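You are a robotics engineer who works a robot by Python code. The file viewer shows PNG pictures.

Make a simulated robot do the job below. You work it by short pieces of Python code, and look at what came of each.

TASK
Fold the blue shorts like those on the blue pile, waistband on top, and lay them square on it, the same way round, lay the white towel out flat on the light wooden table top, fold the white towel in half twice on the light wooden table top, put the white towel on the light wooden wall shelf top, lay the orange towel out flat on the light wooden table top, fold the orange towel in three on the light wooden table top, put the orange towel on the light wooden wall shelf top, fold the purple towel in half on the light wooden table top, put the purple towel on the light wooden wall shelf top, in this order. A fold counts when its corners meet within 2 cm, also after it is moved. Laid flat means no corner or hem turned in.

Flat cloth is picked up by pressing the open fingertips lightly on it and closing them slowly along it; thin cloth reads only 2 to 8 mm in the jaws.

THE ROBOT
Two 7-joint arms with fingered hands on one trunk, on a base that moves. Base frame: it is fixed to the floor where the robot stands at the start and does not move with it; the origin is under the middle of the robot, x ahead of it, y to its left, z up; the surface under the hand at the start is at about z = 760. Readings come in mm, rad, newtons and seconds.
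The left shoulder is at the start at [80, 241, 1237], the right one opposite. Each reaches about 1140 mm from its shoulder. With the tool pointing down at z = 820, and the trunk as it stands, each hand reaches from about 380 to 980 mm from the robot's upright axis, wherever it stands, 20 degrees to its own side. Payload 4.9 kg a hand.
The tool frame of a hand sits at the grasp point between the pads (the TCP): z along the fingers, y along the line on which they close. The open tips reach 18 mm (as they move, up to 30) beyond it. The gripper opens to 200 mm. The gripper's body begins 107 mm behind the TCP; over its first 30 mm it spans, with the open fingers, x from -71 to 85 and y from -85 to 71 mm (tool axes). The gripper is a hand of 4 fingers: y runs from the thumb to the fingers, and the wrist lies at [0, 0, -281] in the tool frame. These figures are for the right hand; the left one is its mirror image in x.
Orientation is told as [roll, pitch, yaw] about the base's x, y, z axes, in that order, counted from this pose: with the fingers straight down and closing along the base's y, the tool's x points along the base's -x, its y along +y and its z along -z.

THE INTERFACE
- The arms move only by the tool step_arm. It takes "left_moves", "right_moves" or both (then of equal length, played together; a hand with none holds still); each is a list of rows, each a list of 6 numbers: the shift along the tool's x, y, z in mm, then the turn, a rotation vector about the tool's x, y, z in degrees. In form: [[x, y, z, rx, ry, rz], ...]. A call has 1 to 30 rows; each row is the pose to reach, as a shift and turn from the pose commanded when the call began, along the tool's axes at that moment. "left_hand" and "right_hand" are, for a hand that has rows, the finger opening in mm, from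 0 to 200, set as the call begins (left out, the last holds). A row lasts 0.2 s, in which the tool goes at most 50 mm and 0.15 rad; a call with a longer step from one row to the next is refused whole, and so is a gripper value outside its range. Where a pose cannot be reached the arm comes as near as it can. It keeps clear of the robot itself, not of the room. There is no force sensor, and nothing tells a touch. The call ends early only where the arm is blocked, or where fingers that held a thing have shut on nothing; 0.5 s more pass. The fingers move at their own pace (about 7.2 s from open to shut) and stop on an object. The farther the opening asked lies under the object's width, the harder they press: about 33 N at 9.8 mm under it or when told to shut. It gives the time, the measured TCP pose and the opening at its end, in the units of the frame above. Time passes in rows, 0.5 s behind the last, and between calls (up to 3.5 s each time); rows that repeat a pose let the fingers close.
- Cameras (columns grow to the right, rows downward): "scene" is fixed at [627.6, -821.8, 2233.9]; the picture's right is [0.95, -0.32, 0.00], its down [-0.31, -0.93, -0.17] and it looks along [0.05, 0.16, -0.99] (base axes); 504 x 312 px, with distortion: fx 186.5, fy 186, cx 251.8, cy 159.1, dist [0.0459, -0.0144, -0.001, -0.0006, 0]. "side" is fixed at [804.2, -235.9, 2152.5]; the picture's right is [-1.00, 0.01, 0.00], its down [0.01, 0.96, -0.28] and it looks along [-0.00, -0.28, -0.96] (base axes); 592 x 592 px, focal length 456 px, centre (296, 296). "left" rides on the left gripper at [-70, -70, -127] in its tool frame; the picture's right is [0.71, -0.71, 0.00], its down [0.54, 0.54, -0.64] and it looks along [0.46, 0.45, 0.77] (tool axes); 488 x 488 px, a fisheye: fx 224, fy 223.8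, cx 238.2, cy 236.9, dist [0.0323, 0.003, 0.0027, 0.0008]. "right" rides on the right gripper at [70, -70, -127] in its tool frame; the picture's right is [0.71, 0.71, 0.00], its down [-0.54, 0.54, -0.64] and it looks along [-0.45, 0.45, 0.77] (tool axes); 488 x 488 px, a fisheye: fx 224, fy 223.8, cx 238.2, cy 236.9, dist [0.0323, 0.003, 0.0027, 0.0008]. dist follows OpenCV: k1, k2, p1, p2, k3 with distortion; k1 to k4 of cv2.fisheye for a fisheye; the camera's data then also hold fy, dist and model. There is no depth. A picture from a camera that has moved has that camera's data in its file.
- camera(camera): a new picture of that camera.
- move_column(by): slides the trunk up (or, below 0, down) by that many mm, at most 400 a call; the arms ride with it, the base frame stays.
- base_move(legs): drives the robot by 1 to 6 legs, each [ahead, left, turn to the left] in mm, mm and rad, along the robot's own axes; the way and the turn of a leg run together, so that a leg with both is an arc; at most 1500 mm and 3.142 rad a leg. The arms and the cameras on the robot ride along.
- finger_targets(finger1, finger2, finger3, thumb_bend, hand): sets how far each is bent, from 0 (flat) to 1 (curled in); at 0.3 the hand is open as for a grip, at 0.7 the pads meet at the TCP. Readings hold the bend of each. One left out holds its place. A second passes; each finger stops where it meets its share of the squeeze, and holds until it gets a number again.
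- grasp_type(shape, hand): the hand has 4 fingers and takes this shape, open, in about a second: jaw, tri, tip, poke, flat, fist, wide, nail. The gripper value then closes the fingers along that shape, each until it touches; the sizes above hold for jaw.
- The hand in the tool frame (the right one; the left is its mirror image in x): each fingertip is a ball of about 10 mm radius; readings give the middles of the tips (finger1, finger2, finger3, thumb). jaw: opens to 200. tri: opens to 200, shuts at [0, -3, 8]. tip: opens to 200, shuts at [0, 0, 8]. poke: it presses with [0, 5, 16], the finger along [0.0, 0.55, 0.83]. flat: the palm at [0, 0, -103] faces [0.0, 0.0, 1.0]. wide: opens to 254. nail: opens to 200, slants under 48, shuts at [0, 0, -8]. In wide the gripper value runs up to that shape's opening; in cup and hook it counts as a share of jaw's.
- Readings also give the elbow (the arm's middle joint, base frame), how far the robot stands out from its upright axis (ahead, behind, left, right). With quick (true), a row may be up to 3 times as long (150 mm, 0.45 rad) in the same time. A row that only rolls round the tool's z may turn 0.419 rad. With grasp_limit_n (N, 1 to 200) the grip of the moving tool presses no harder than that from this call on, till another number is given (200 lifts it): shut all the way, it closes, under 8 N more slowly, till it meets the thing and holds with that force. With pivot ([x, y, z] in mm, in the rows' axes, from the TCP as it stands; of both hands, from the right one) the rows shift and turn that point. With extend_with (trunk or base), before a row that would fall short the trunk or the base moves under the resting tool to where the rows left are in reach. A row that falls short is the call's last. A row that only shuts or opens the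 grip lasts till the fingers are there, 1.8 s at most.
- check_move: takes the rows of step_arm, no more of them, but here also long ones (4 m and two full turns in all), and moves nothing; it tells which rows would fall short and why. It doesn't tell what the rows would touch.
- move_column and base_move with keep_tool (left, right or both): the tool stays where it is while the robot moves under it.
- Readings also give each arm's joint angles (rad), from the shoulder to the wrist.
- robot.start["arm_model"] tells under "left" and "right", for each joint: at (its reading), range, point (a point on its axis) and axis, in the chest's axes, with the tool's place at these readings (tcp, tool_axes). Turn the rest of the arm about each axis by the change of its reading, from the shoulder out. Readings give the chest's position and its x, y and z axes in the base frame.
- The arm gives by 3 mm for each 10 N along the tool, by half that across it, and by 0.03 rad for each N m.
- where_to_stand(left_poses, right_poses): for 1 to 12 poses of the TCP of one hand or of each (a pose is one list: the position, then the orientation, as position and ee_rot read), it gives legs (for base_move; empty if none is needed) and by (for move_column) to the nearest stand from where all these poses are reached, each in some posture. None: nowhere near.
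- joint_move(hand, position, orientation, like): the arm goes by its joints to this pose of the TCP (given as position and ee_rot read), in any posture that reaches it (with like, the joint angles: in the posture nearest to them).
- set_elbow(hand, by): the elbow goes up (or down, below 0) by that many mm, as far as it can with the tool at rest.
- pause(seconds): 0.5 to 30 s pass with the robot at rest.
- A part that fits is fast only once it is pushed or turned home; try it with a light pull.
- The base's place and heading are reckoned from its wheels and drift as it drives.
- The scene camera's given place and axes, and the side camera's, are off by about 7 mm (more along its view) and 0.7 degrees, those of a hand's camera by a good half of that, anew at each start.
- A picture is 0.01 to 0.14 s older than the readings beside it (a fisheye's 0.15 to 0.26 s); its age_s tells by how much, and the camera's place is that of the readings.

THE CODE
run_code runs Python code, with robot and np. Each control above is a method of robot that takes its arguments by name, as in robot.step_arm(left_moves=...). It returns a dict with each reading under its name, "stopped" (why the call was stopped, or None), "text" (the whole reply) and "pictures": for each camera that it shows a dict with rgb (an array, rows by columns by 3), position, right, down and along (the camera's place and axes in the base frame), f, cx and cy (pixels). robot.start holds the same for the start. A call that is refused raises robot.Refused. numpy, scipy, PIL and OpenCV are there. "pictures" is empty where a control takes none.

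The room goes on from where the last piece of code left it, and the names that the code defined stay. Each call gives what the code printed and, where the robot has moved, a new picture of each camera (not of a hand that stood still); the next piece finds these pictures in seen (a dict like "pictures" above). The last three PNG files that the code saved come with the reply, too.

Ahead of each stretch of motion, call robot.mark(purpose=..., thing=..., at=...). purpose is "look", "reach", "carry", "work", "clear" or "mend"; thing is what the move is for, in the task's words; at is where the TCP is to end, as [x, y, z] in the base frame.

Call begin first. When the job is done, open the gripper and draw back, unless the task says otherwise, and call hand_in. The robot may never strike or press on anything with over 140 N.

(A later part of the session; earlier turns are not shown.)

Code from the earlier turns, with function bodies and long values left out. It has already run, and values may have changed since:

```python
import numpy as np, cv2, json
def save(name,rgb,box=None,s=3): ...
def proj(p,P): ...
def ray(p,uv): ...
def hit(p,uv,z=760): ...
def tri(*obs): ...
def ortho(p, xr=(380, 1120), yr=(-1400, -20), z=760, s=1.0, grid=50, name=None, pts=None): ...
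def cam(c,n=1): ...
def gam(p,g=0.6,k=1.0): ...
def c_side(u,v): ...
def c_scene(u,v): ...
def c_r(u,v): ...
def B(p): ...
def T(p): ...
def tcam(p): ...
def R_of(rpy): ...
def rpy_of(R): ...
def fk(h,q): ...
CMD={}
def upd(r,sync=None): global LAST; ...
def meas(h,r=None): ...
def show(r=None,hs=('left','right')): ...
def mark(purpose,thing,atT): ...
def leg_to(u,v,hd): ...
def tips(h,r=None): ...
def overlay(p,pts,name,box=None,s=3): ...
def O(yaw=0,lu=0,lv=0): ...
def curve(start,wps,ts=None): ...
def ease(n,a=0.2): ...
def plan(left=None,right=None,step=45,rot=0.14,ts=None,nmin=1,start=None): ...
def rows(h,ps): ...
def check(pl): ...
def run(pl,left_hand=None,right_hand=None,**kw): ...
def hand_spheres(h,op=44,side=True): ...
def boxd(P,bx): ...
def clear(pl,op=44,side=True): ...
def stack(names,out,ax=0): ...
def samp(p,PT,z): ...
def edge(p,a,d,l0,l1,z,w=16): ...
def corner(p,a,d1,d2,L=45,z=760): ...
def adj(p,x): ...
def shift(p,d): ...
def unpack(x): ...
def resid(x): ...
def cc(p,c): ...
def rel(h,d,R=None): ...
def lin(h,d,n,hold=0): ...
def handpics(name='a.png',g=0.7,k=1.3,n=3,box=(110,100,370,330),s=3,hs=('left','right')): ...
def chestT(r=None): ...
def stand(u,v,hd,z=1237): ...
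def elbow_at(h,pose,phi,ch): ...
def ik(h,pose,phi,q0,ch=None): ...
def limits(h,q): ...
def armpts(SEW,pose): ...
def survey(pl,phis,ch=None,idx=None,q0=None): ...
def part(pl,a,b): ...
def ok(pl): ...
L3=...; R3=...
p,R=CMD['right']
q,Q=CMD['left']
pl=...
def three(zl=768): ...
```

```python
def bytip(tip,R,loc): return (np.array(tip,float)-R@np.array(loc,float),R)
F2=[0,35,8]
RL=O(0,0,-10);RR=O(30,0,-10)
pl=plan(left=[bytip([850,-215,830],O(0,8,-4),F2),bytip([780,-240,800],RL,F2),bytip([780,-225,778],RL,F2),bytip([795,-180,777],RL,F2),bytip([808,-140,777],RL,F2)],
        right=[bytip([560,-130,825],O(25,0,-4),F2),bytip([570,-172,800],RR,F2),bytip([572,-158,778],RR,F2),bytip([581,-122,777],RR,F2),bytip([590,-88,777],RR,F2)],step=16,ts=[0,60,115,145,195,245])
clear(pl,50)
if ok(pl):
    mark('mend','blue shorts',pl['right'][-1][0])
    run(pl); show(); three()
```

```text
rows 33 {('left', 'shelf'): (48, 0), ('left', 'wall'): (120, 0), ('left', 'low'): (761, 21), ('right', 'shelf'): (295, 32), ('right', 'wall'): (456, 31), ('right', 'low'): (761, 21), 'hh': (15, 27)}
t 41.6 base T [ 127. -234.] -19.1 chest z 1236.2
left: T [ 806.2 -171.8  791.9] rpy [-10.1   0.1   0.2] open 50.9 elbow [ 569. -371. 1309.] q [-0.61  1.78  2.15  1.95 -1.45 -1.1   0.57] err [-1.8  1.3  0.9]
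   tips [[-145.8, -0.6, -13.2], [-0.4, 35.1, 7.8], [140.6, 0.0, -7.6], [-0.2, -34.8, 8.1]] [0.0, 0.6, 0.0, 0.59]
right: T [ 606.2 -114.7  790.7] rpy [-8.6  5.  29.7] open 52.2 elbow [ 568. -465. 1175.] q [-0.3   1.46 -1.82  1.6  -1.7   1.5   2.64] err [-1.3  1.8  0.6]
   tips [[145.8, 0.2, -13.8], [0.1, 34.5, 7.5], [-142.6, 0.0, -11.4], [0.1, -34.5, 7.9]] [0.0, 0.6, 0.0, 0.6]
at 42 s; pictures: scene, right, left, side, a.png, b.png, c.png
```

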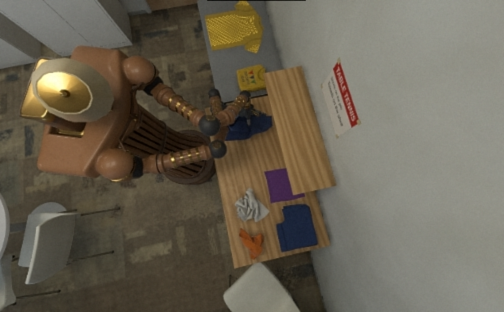

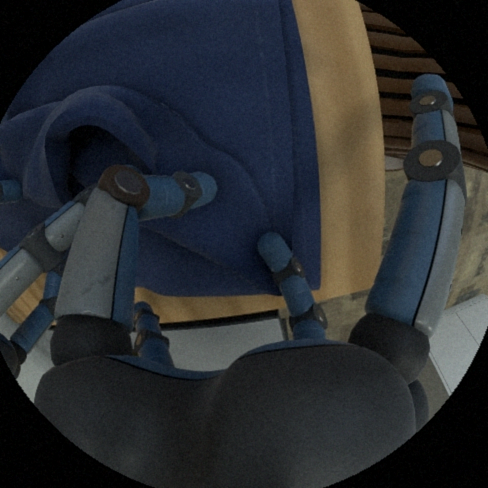

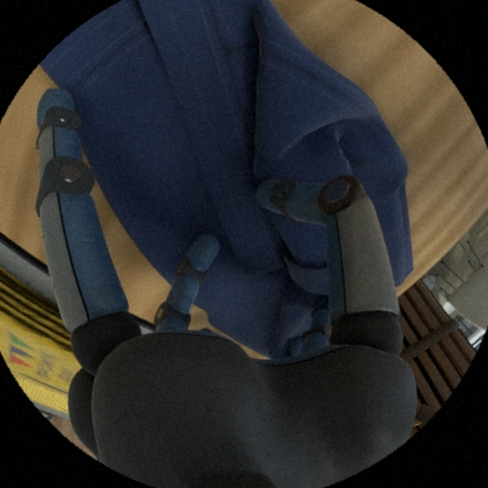

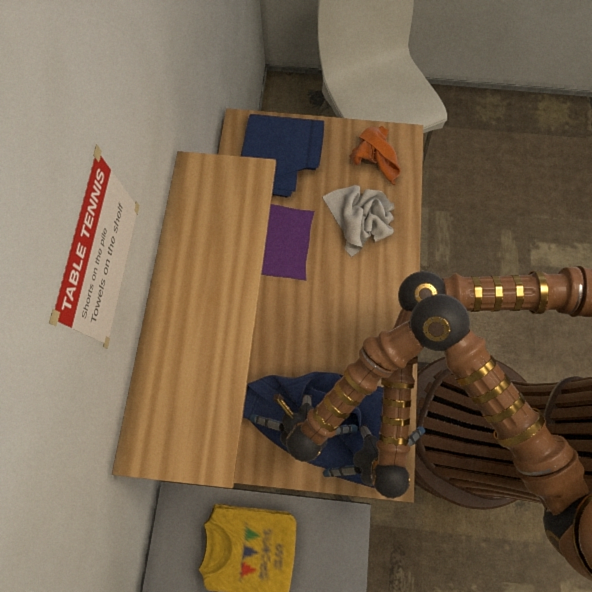

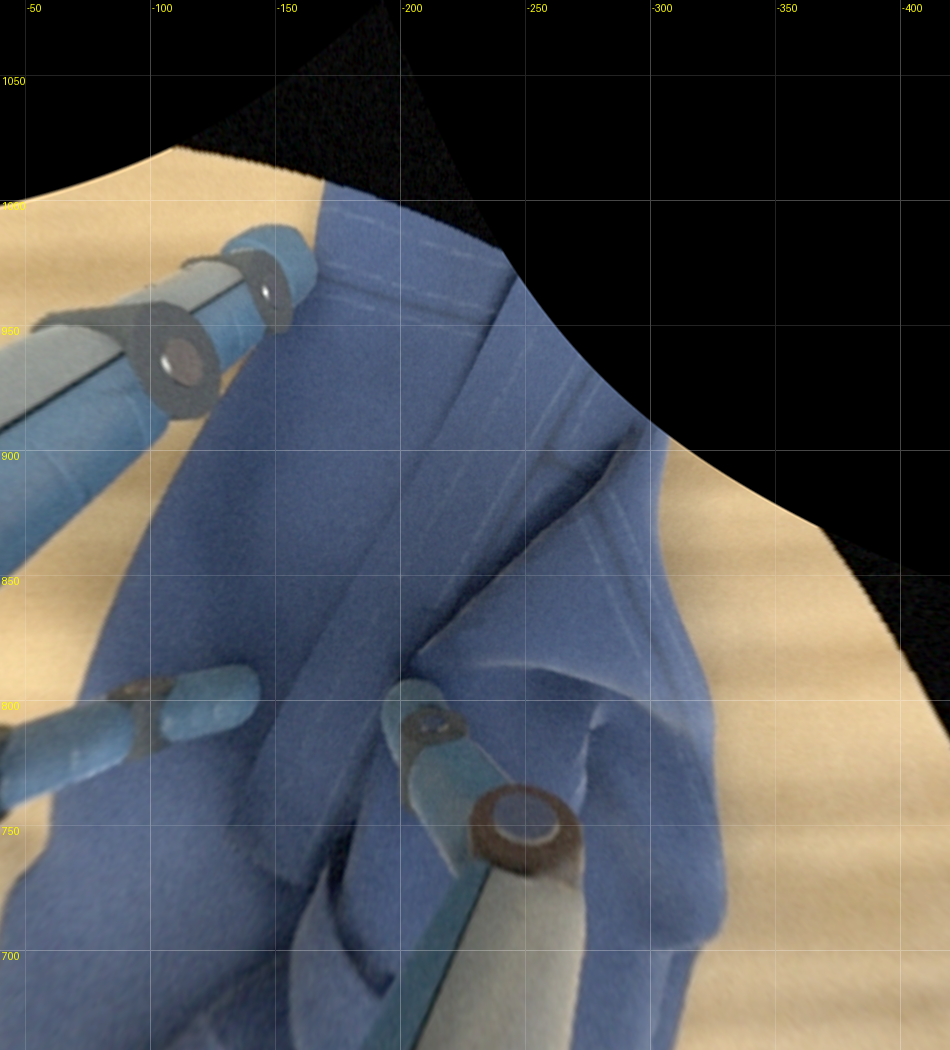

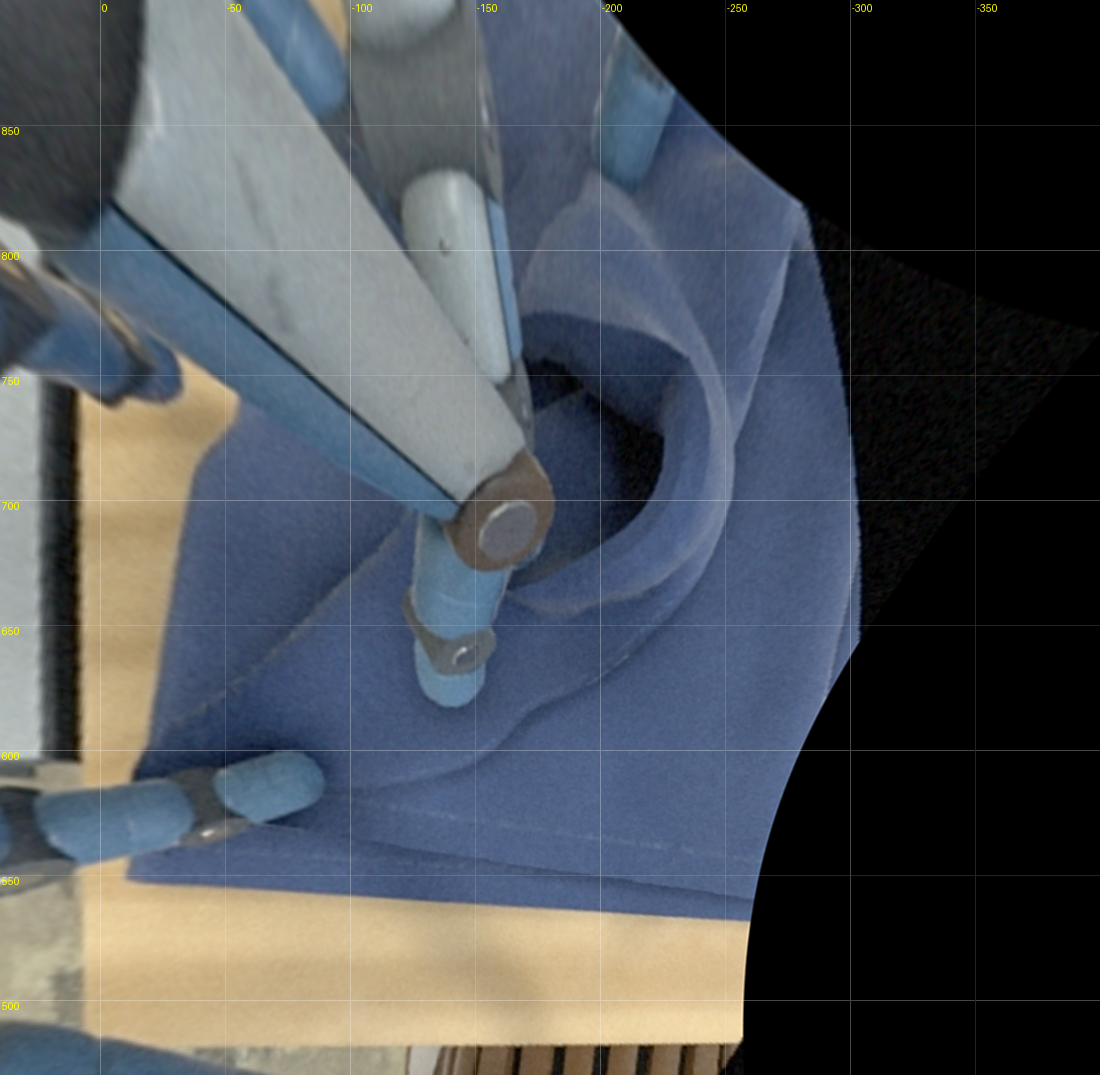

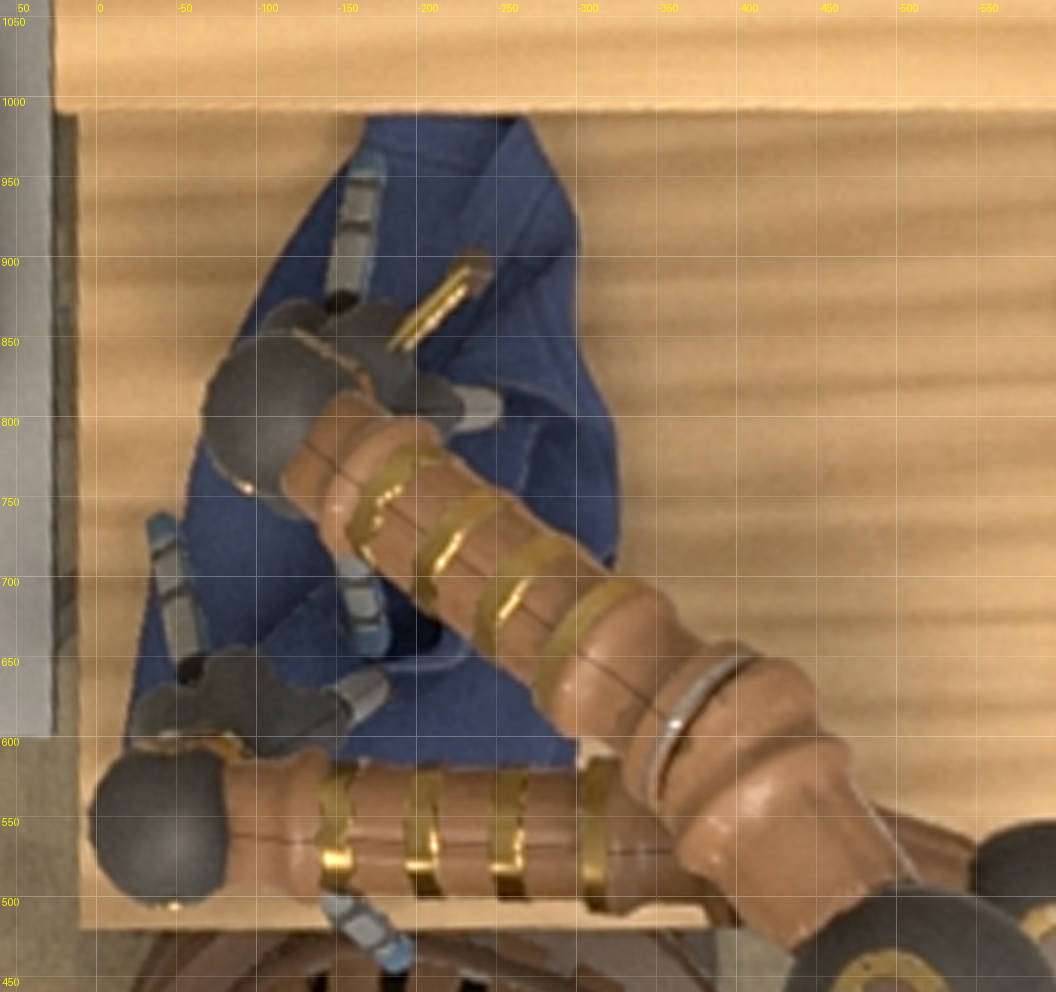

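```python
pl=plan(left=[([815,-172,850],O(0,0,-4)),([815,-175,935],O(0,0,0))],right=[([600,-112,850],O(30,0,-4)),([570,-130,950],O(30))],step=22)
clear(pl,50)
if ok(pl):
    mark('mend','blue shorts',pl['left'][-1][0])
    run(pl); show()
    L4=cam('left',6);R4=cam('right',6)
    ortho(cc(gam(L4,0.6,1.5),'left'),xr=(500,1060),yr=(-400,40),z=768,s=2,name='a.png')
    ortho(cc(gam(R4,0.6,1.5),'right'),xr=(500,1060),yr=(-400,40),z=768,s=2,name='b.png')
    ortho(cc(gam(cam('side',6),.6,1.5),'side'),xr=(500,1060),yr=(-400,40),z=768,s=2,name='c.png')
```

```text
rows 10 {('left', 'shelf'): (43, 9), ('left', 'wall'): (229, 3), ('left', 'low'): (768, 0), ('right', 'shelf'): (270, 9), ('right', 'wall'): (457, 0), ('right', 'low'): (770, 0), 'hh': (17, 0)}
t 44.1 base T [ 127. -234.] -19.1 chest z 1237.1
left: T [ 813.7 -173.7  936.5] rpy [ 0.  -0.1  0.2] open 50.9 elbow [ 498. -405. 1370.] q [-0.8   1.9   1.87  1.98 -1.77 -1.18  0.82] err [-1.3  1.3  1.5]
   tips [[-145.8, -0.6, -13.2], [-0.4, 35.1, 7.8], [140.6, 0.0, -7.6], [-0.2, -34.8, 8.1]] [0.0, 0.6, 0.0, 0.6]
right: T [ 569.5 -129.1  950.3] rpy [ 0.   0.1 30. ] open 51.5 elbow [ 571. -542. 1246.] q [-0.12  1.59 -1.6   1.9  -1.56  1.54  2.73] err [-0.5  0.9  0.3]
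   tips [[145.8, 0.2, -13.8], [0.1, 34.5, 7.5], [-142.6, 0.0, -11.4], [0.1, -34.5, 7.9]] [0.0, 0.6, 0.0, 0.6]
at 44 s; pictures: scene, right, left, side, a.png, b.png, c.png
```

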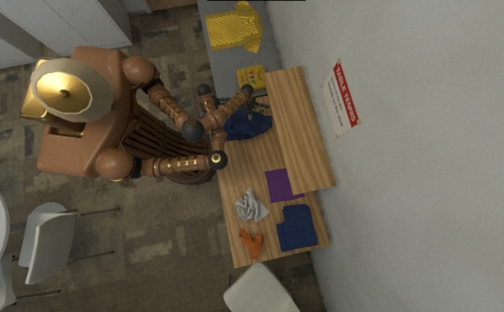

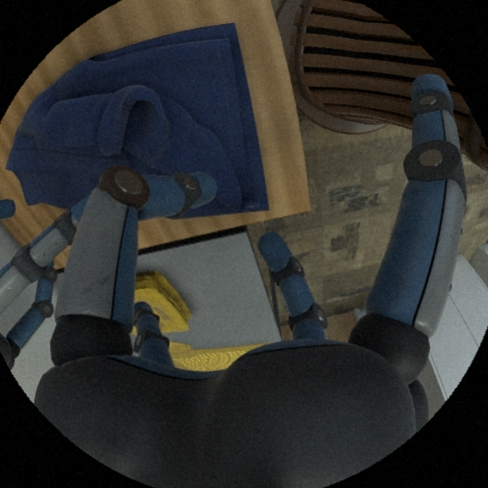

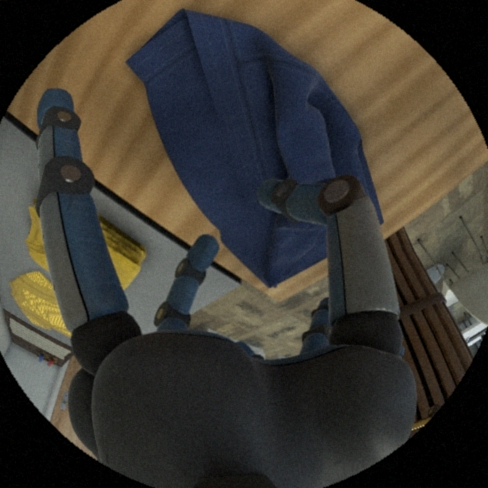

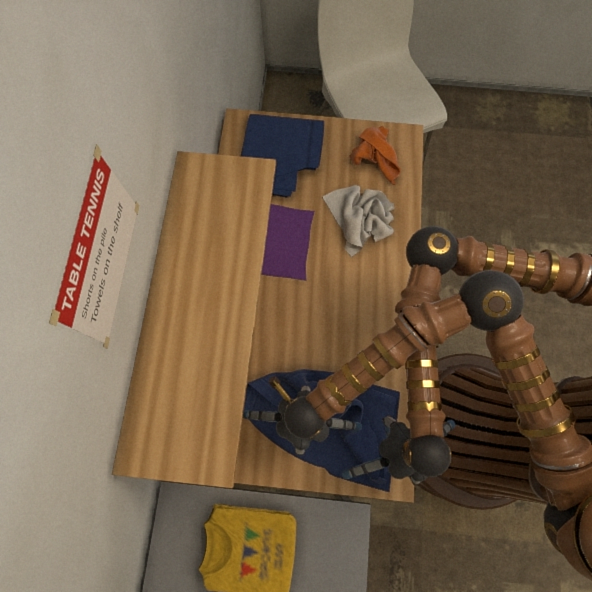

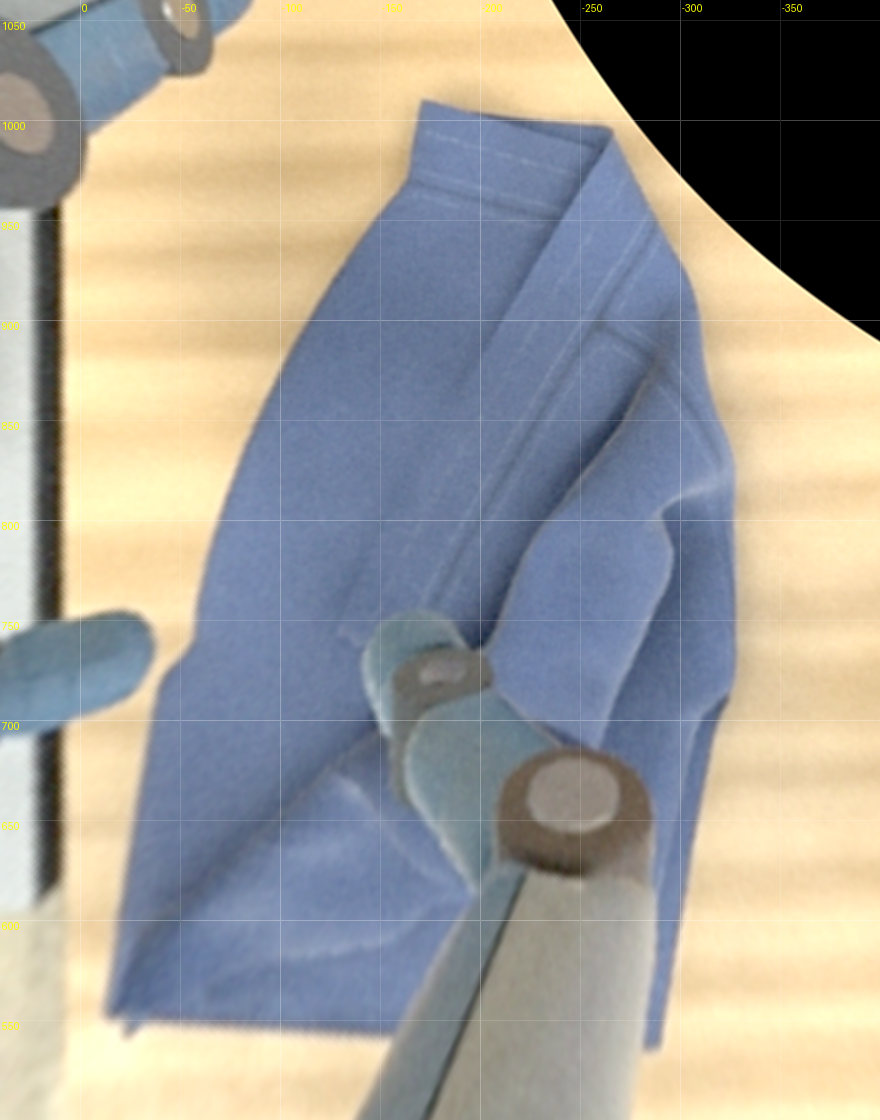

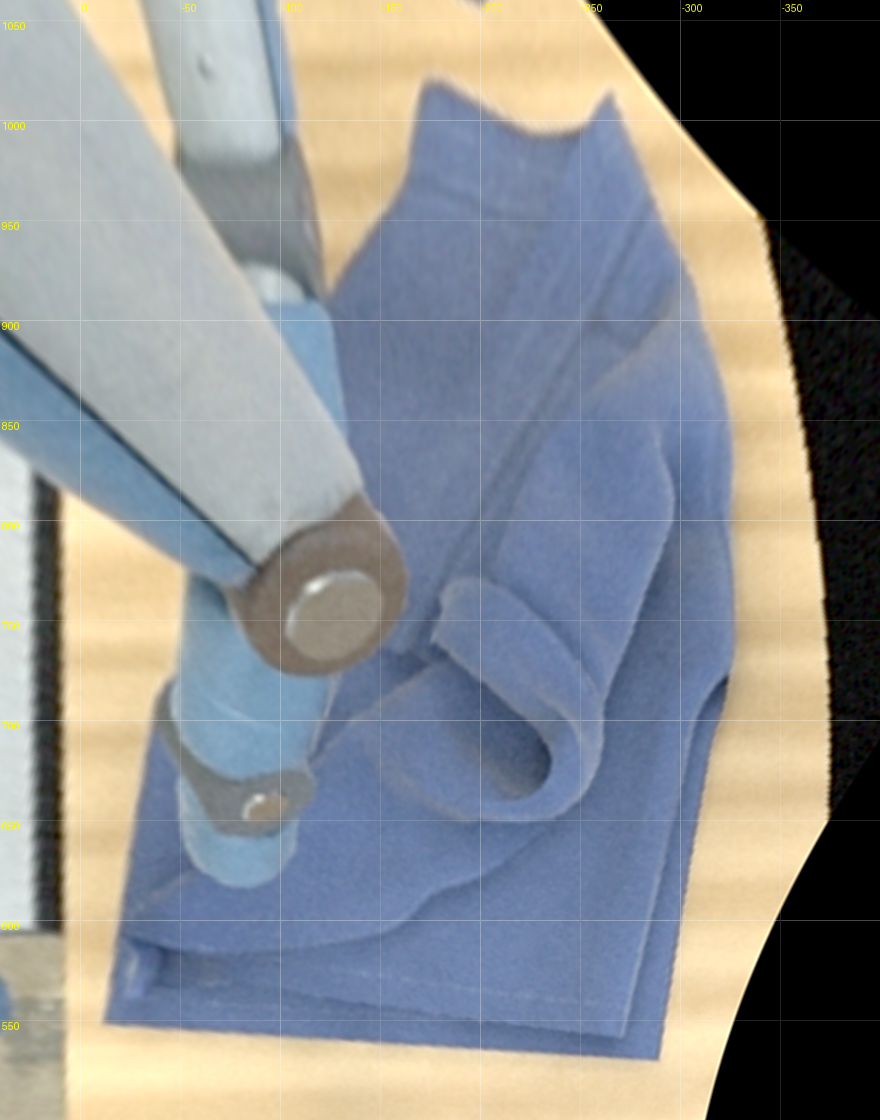

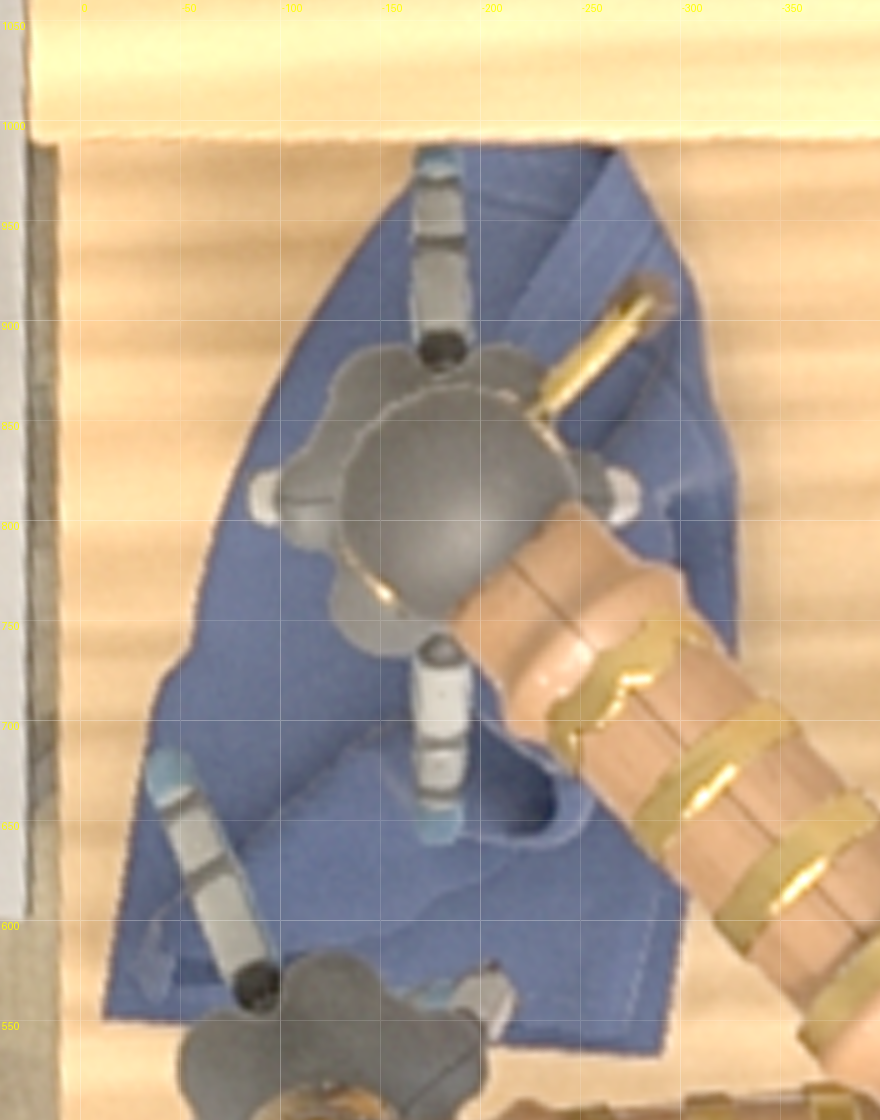

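```python
Rp=O(-28)
pl=plan(left=[([775,-170,860],O(-22)),([766.6,-168.6,812],Rp)],right=[([555,-110,935],O(25)),([540,-90,920],O(20))],step=22)
clear(pl,31)
if ok(pl):
    mark('mend','blue shorts',pl['left'][-1][0])
    run(pl,left_hand=31,right_hand=36); show()
    L4=cam('left',6);R4=cam('right',6)
    ortho(cc(gam(L4,0.6,1.6),'left'),xr=(660,900),yr=(-300,-40),z=767,s=4,grid=20,name='a.png',pts=[T(t) for t in tips('left')])
    ortho(cc(gam(R4,0.6,1.6),'right'),xr=(500,820),yr=(-320,40),z=767,s=3,grid=20,name='b.png')
```

```text
rows 9 {('left', 'shelf'): (50, 0), ('left', 'wall'): (233, 0), ('left', 'low'): (788, 8), ('right', 'shelf'): (272, 0), ('right', 'wall'): (495, 0), ('right', 'low'): (896, 8), 'hh': (57, 1)}
t 46.5 base T [ 127. -234.] -19.1 chest z 1236.9
left: T [ 765.5 -167.9  812.8] rpy [ -0.2   0.1 -28.1] open 30.7 elbow [ 545. -364. 1389.] q [-0.64  1.98  2.28  2.05 -1.67 -0.78  0.2 ] err [-1.1  0.7  0.8]
   tips [[-143.9, -0.1, -11.8], [0.2, 25.1, 8.3], [146.0, 0.1, -12.5], [-0.8, -25.7, 8.4]] [0.0, 0.64, 0.0, 0.64]
right: T [539.3 -88.7 920.4] rpy [-0.2  0.1 19.9] open 34.6 elbow [ 573. -499. 1229.] q [-0.22  1.56 -1.64  1.88 -1.61  1.52  2.99] err [-0.7  1.3  0.4]
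   tips [[145.8, 0.2, -13.8], [-0.2, 27.4, 8.4], [-145.8, 0.3, -13.5], [0.1, -28.2, 8.1]] [0.0, 0.63, 0.0, 0.63]
at 47 s; pictures: scene, right, left, side, a.png, b.png
```

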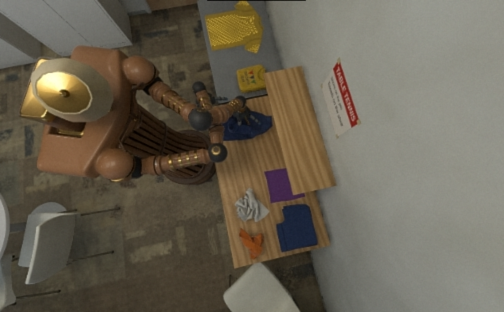

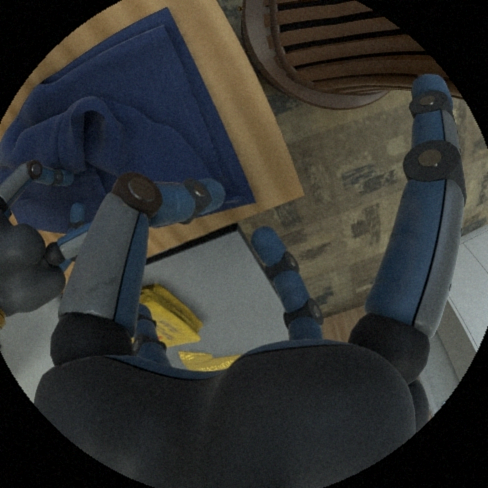

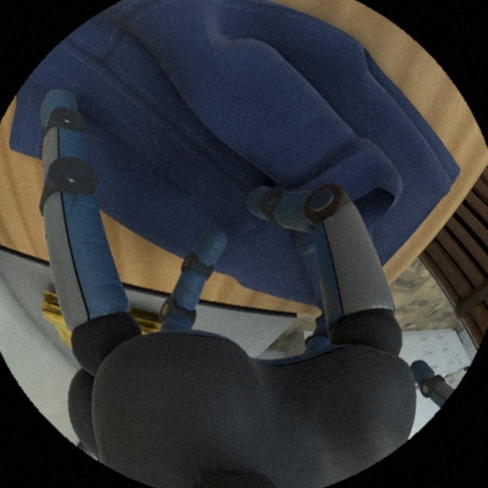

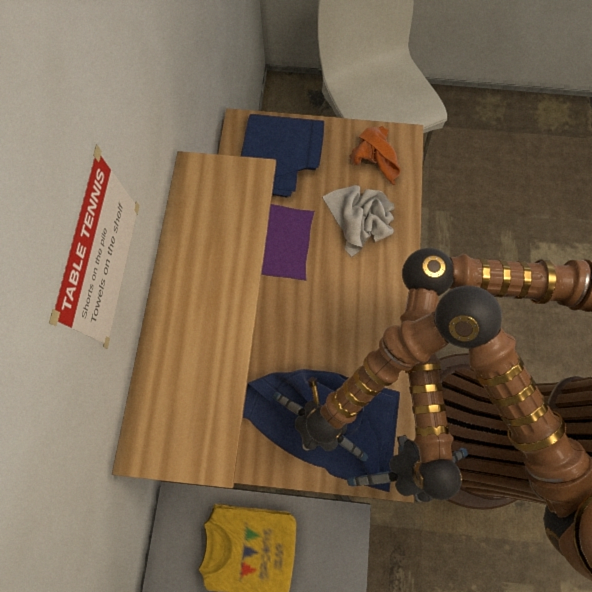

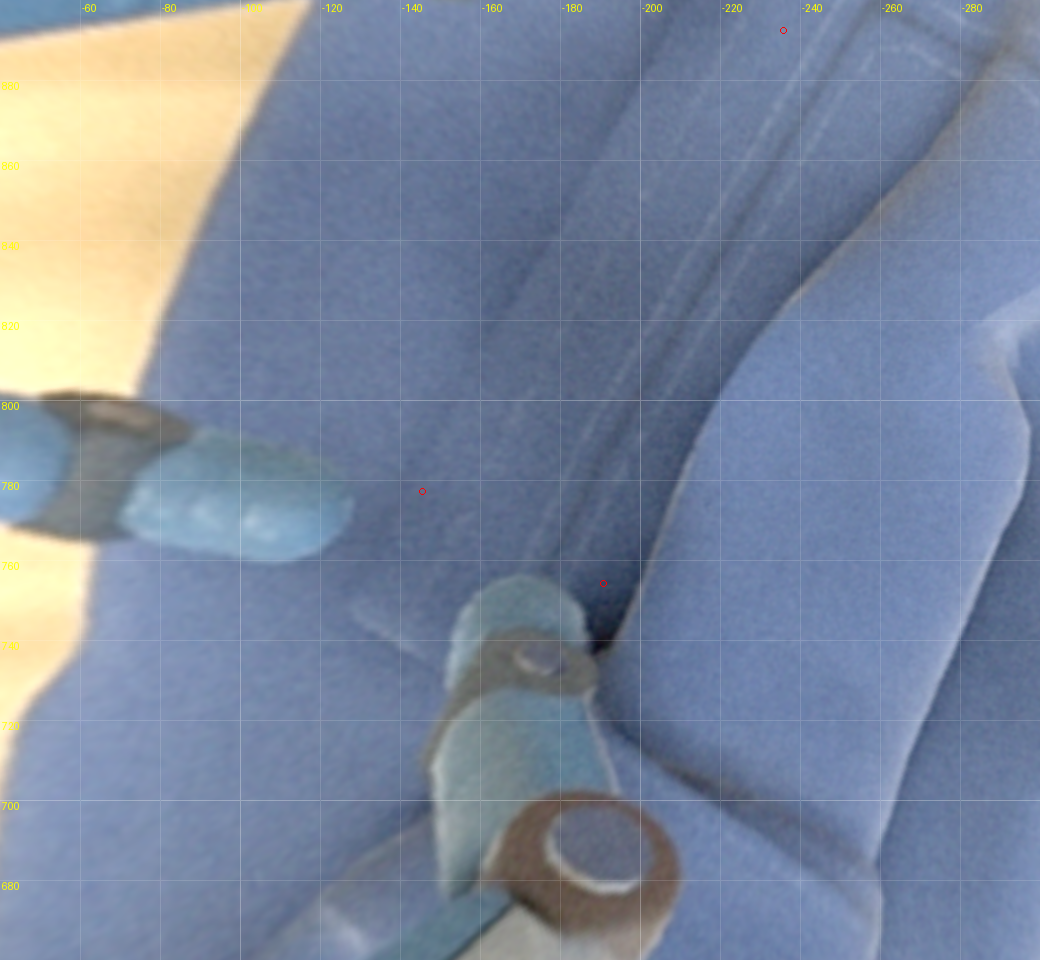

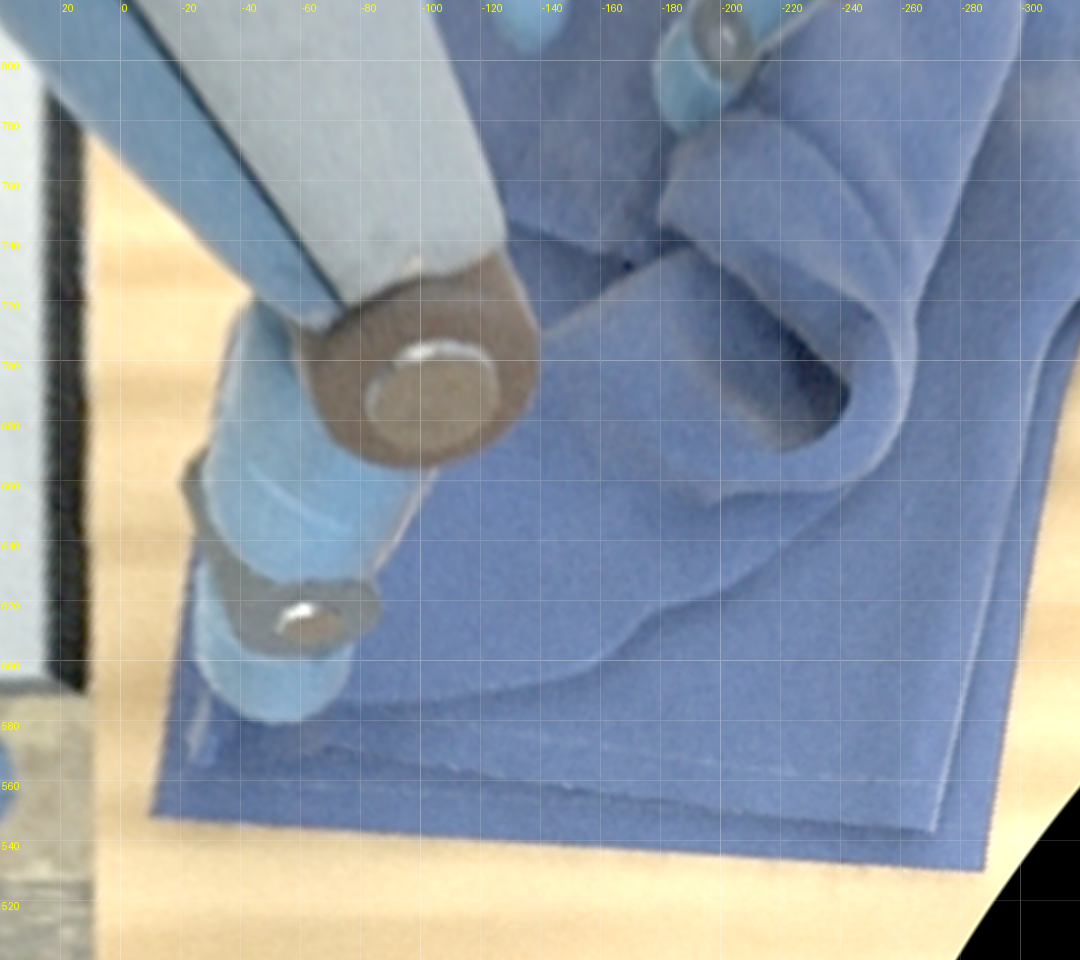

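```python
n_=np.array([.47,.88,0])
pl=plan(left=[([770,-163,795],Rp),([770,-164,782],Rp)],step=10)
run(pl); show(hs=['left'])
```

```text
t 47.7 base T [ 127. -234.] -19.1 chest z 1236.9
left: T [ 768.9 -162.8  783.3] rpy [ -0.4   0.1 -28.1] open 31.0 elbow [ 565. -354. 1375.] q [-0.58  1.95  2.35  2.02 -1.64 -0.73  0.16] err [-1.1  1.2  1.3]
   tips [[-143.9, -0.1, -11.8], [0.2, 25.1, 8.3], [146.0, 0.1, -12.5], [-0.8, -25.7, 8.4]] [0.0, 0.64, 0.0, 0.64]
at 48 s; pictures: scene, left, side
```

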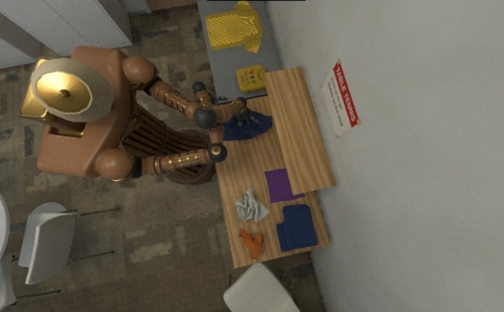

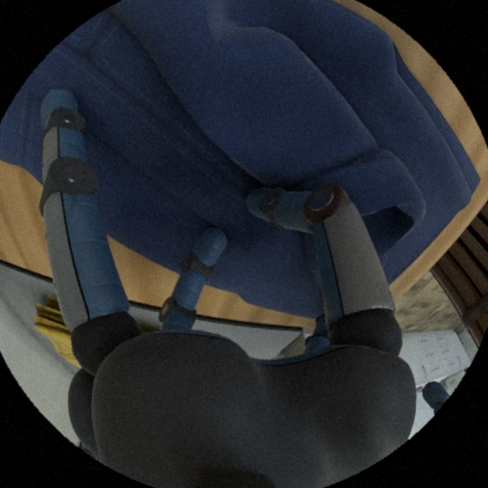

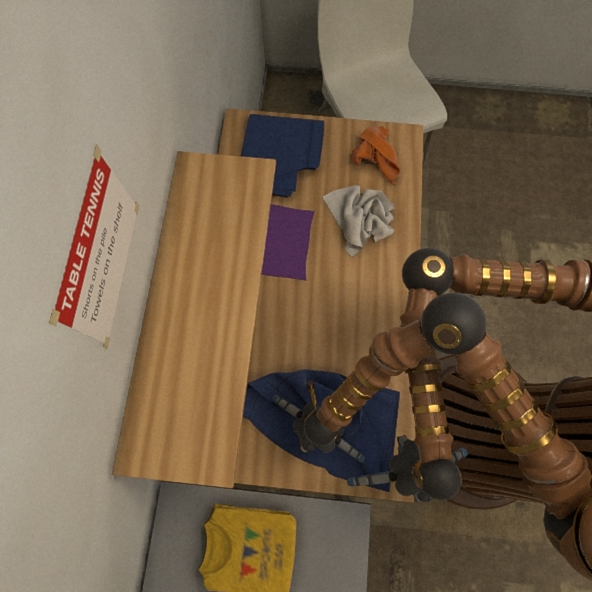

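```python
run({'left':lin('left',n_*14+[0,0,-0.7],6,2)},left_hand=0,grasp_limit_n=12); show(hs=['left'])
handpics('a.png',0.6,1.6,hs=['left'],box=(60,60,420,340))
run(plan(left=[rel('left',[8,0,45])],step=12)); show(hs=['left'])
handpics('b.png',0.6,1.6,hs=['left'],box=(60,60,420,340))
handpics('c.png',0.6,1.6,hs=['right'],box=(0,20,280,280),s=4)
```

```text
t 49.7 base T [ 127. -234.] -19.1 chest z 1236.1
left: T [ 775.5 -150.6  782.4] rpy [ -0.3   0.1 -28.1] open 3.2 elbow [ 569. -355. 1364.] q [-0.58  1.92  2.32  2.01 -1.62 -0.76  0.14] err [-1.1  1.1  1.1]
   tips [[-133.9, 0.3, -2.7], [-0.5, 6.4, 9.0], [136.3, 0.1, -5.9], [-0.3, -12.9, 5.8]] [0.13, 0.71, 0.11, 0.67]
t 51.3 base T [ 127. -234.] -19.1 chest z 1236.1
left: T [ 783.6 -149.8  827.4] rpy [ -0.3   0.1 -28. ] open 2.2 elbow [ 545. -372. 1370.] q [-0.66  1.93  2.18  2.03 -1.66 -0.88  0.19] err [-1.   1.8  1.1]
   tips [[-116.0, 0.4, 6.6], [-0.5, 6.4, 9.0], [116.1, 0.3, 6.9], [-0.3, -12.9, 5.8]] [0.26, 0.7, 0.26, 0.67]
at 51 s; pictures: scene, left, side, a.png, b.png, c.png
```

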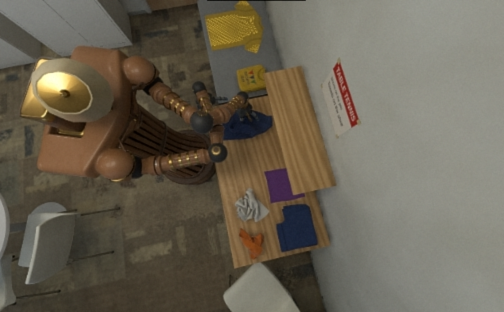

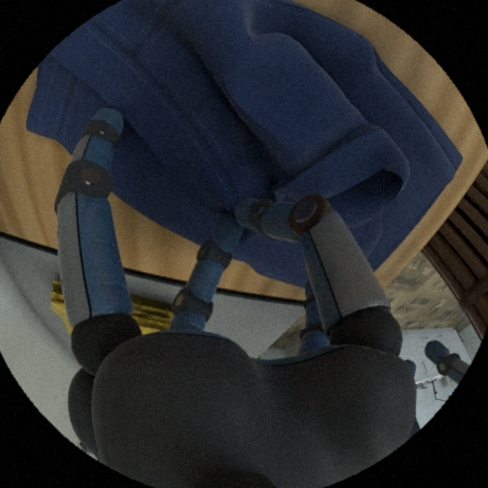

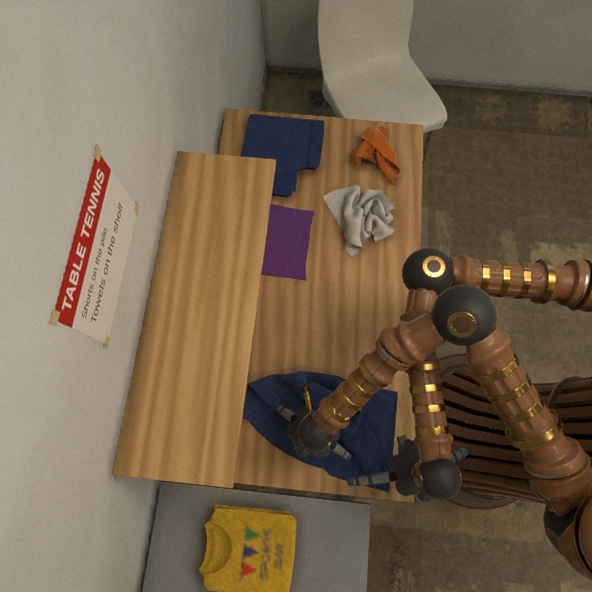

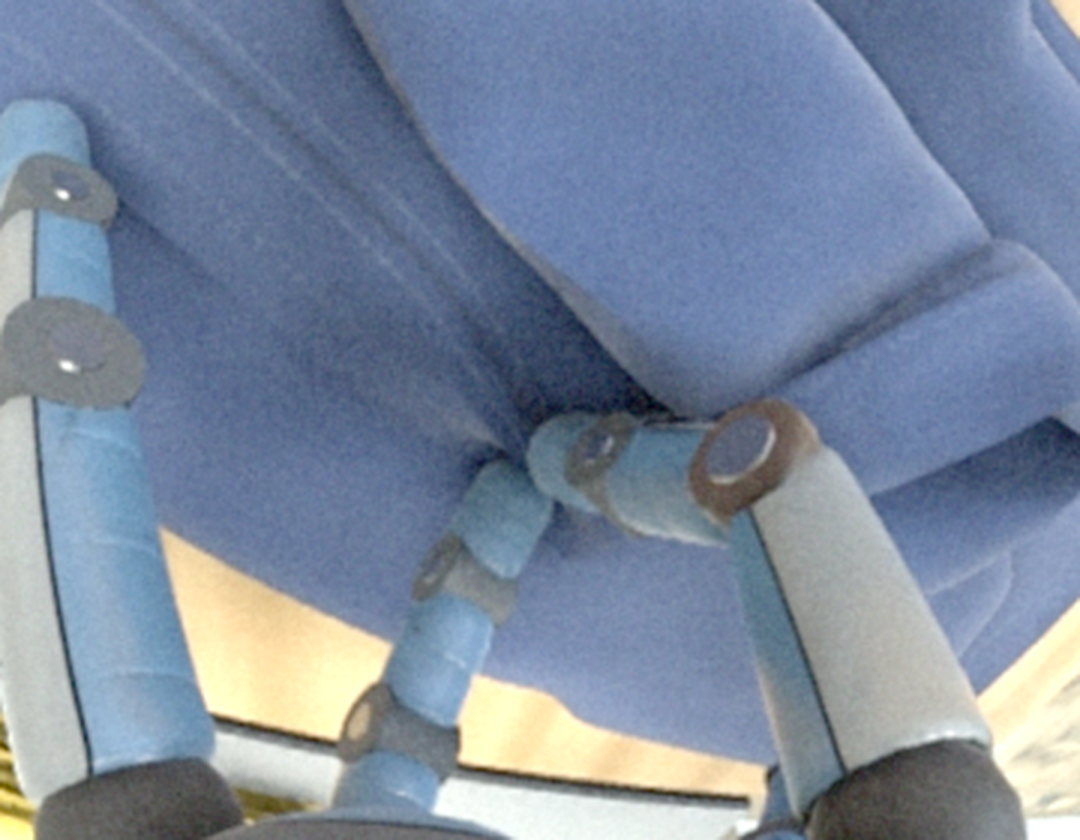

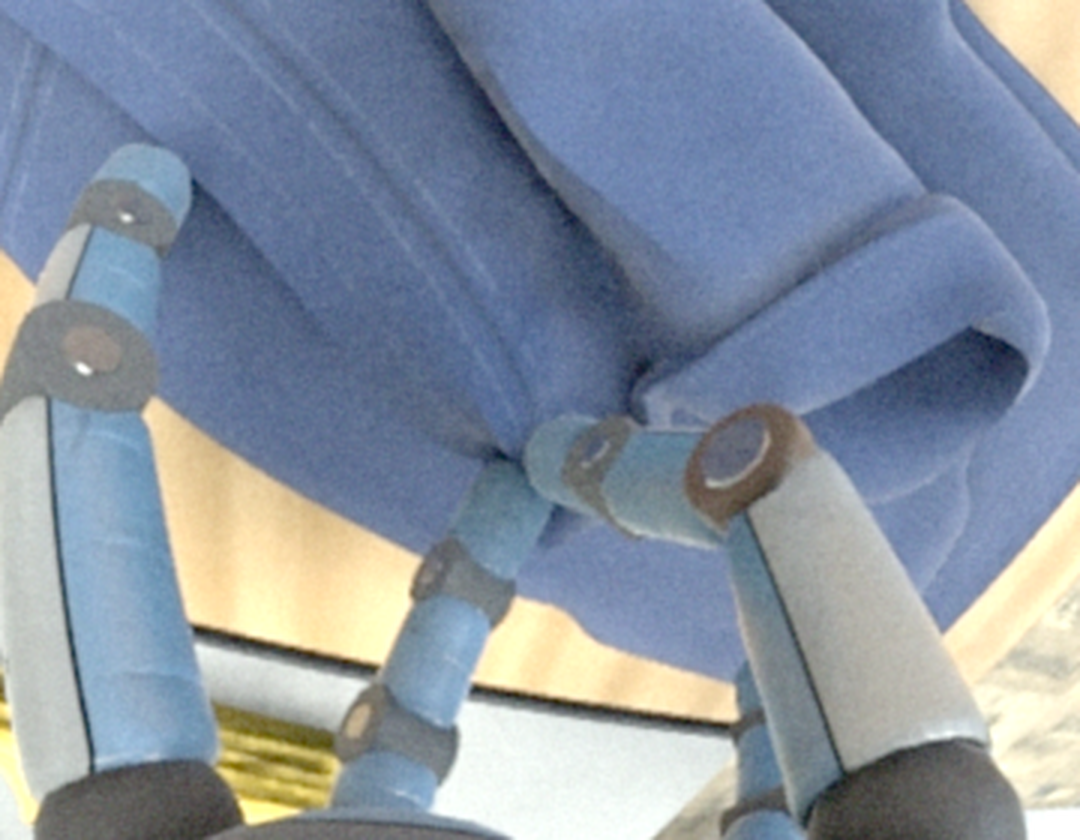

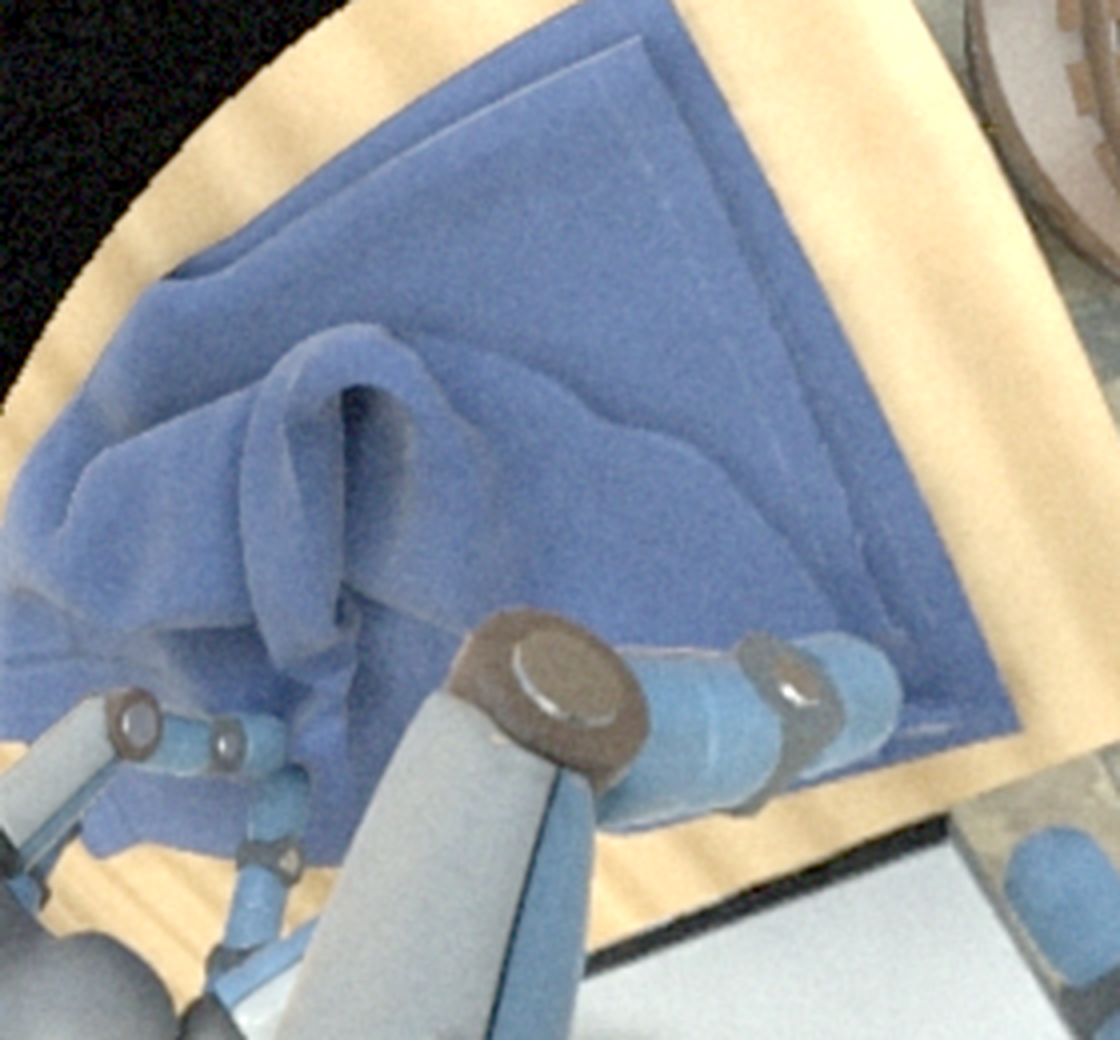

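```python
pl=plan(left=[([850,-215,885],O(-50,12)),([945,-320,905],O(-80,28))],step=22)
clear(pl,0)
if ok(pl):
    mark('mend','blue shorts',pl['left'][-1][0])
    run(pl); show()
    L4=cam('left',5);R4=cam('right',5)
    ortho(cc(gam(L4,0.6,1.5),'left'),xr=(500,1060),yr=(-460,40),z=768,s=2,name='a.png')
    ortho(cc(gam(R4,0.6,1.5),'right'),xr=(500,1060),yr=(-460,40),z=768,s=2,name='b.png')
    ortho(cc(gam(cam('side',5),.6,1.5),'side'),xr=(500,1060),yr=(-460,40),z=768,s=2,name='c.png')
```

```text
rows 15 {('left', 'shelf'): (25, 14), ('left', 'wall'): (226, 14), ('left', 'low'): (807, 0), 'hh': (54, 1)}
t 54.6 base T [ 127. -234.] -19.1 chest z 1236.8
left: T [ 944.4 -318.9  906.2] rpy [ 27.6  -4.8 -81. ] open 2.2 elbow [ 484. -398. 1404.] q [-0.81  2.01  2.22  1.79 -1.57 -0.46 -0.49] err [-0.6  1.1  1.2]
   tips [[-116.0, 0.4, 6.6], [-0.5, 6.4, 9.0], [116.1, 0.3, 6.9], [-0.3, -12.9, 5.8]] [0.26, 0.71, 0.26, 0.67]
right: T [539.4 -88.9 920.4] rpy [-0.1  0.1 20. ] open 34.6 elbow [ 573. -499. 1229.] q [-0.22  1.56 -1.64  1.88 -1.61  1.52  2.99] err [-0.6  1.1  0.4]
   tips [[145.8, 0.2, -13.8], [-0.2, 27.4, 8.4], [-145.8, 0.3, -13.5], [0.1, -28.2, 8.1]] [0.0, 0.63, 0.0, 0.63]
at 55 s; pictures: scene, left, side, a.png, b.png, c.png
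```

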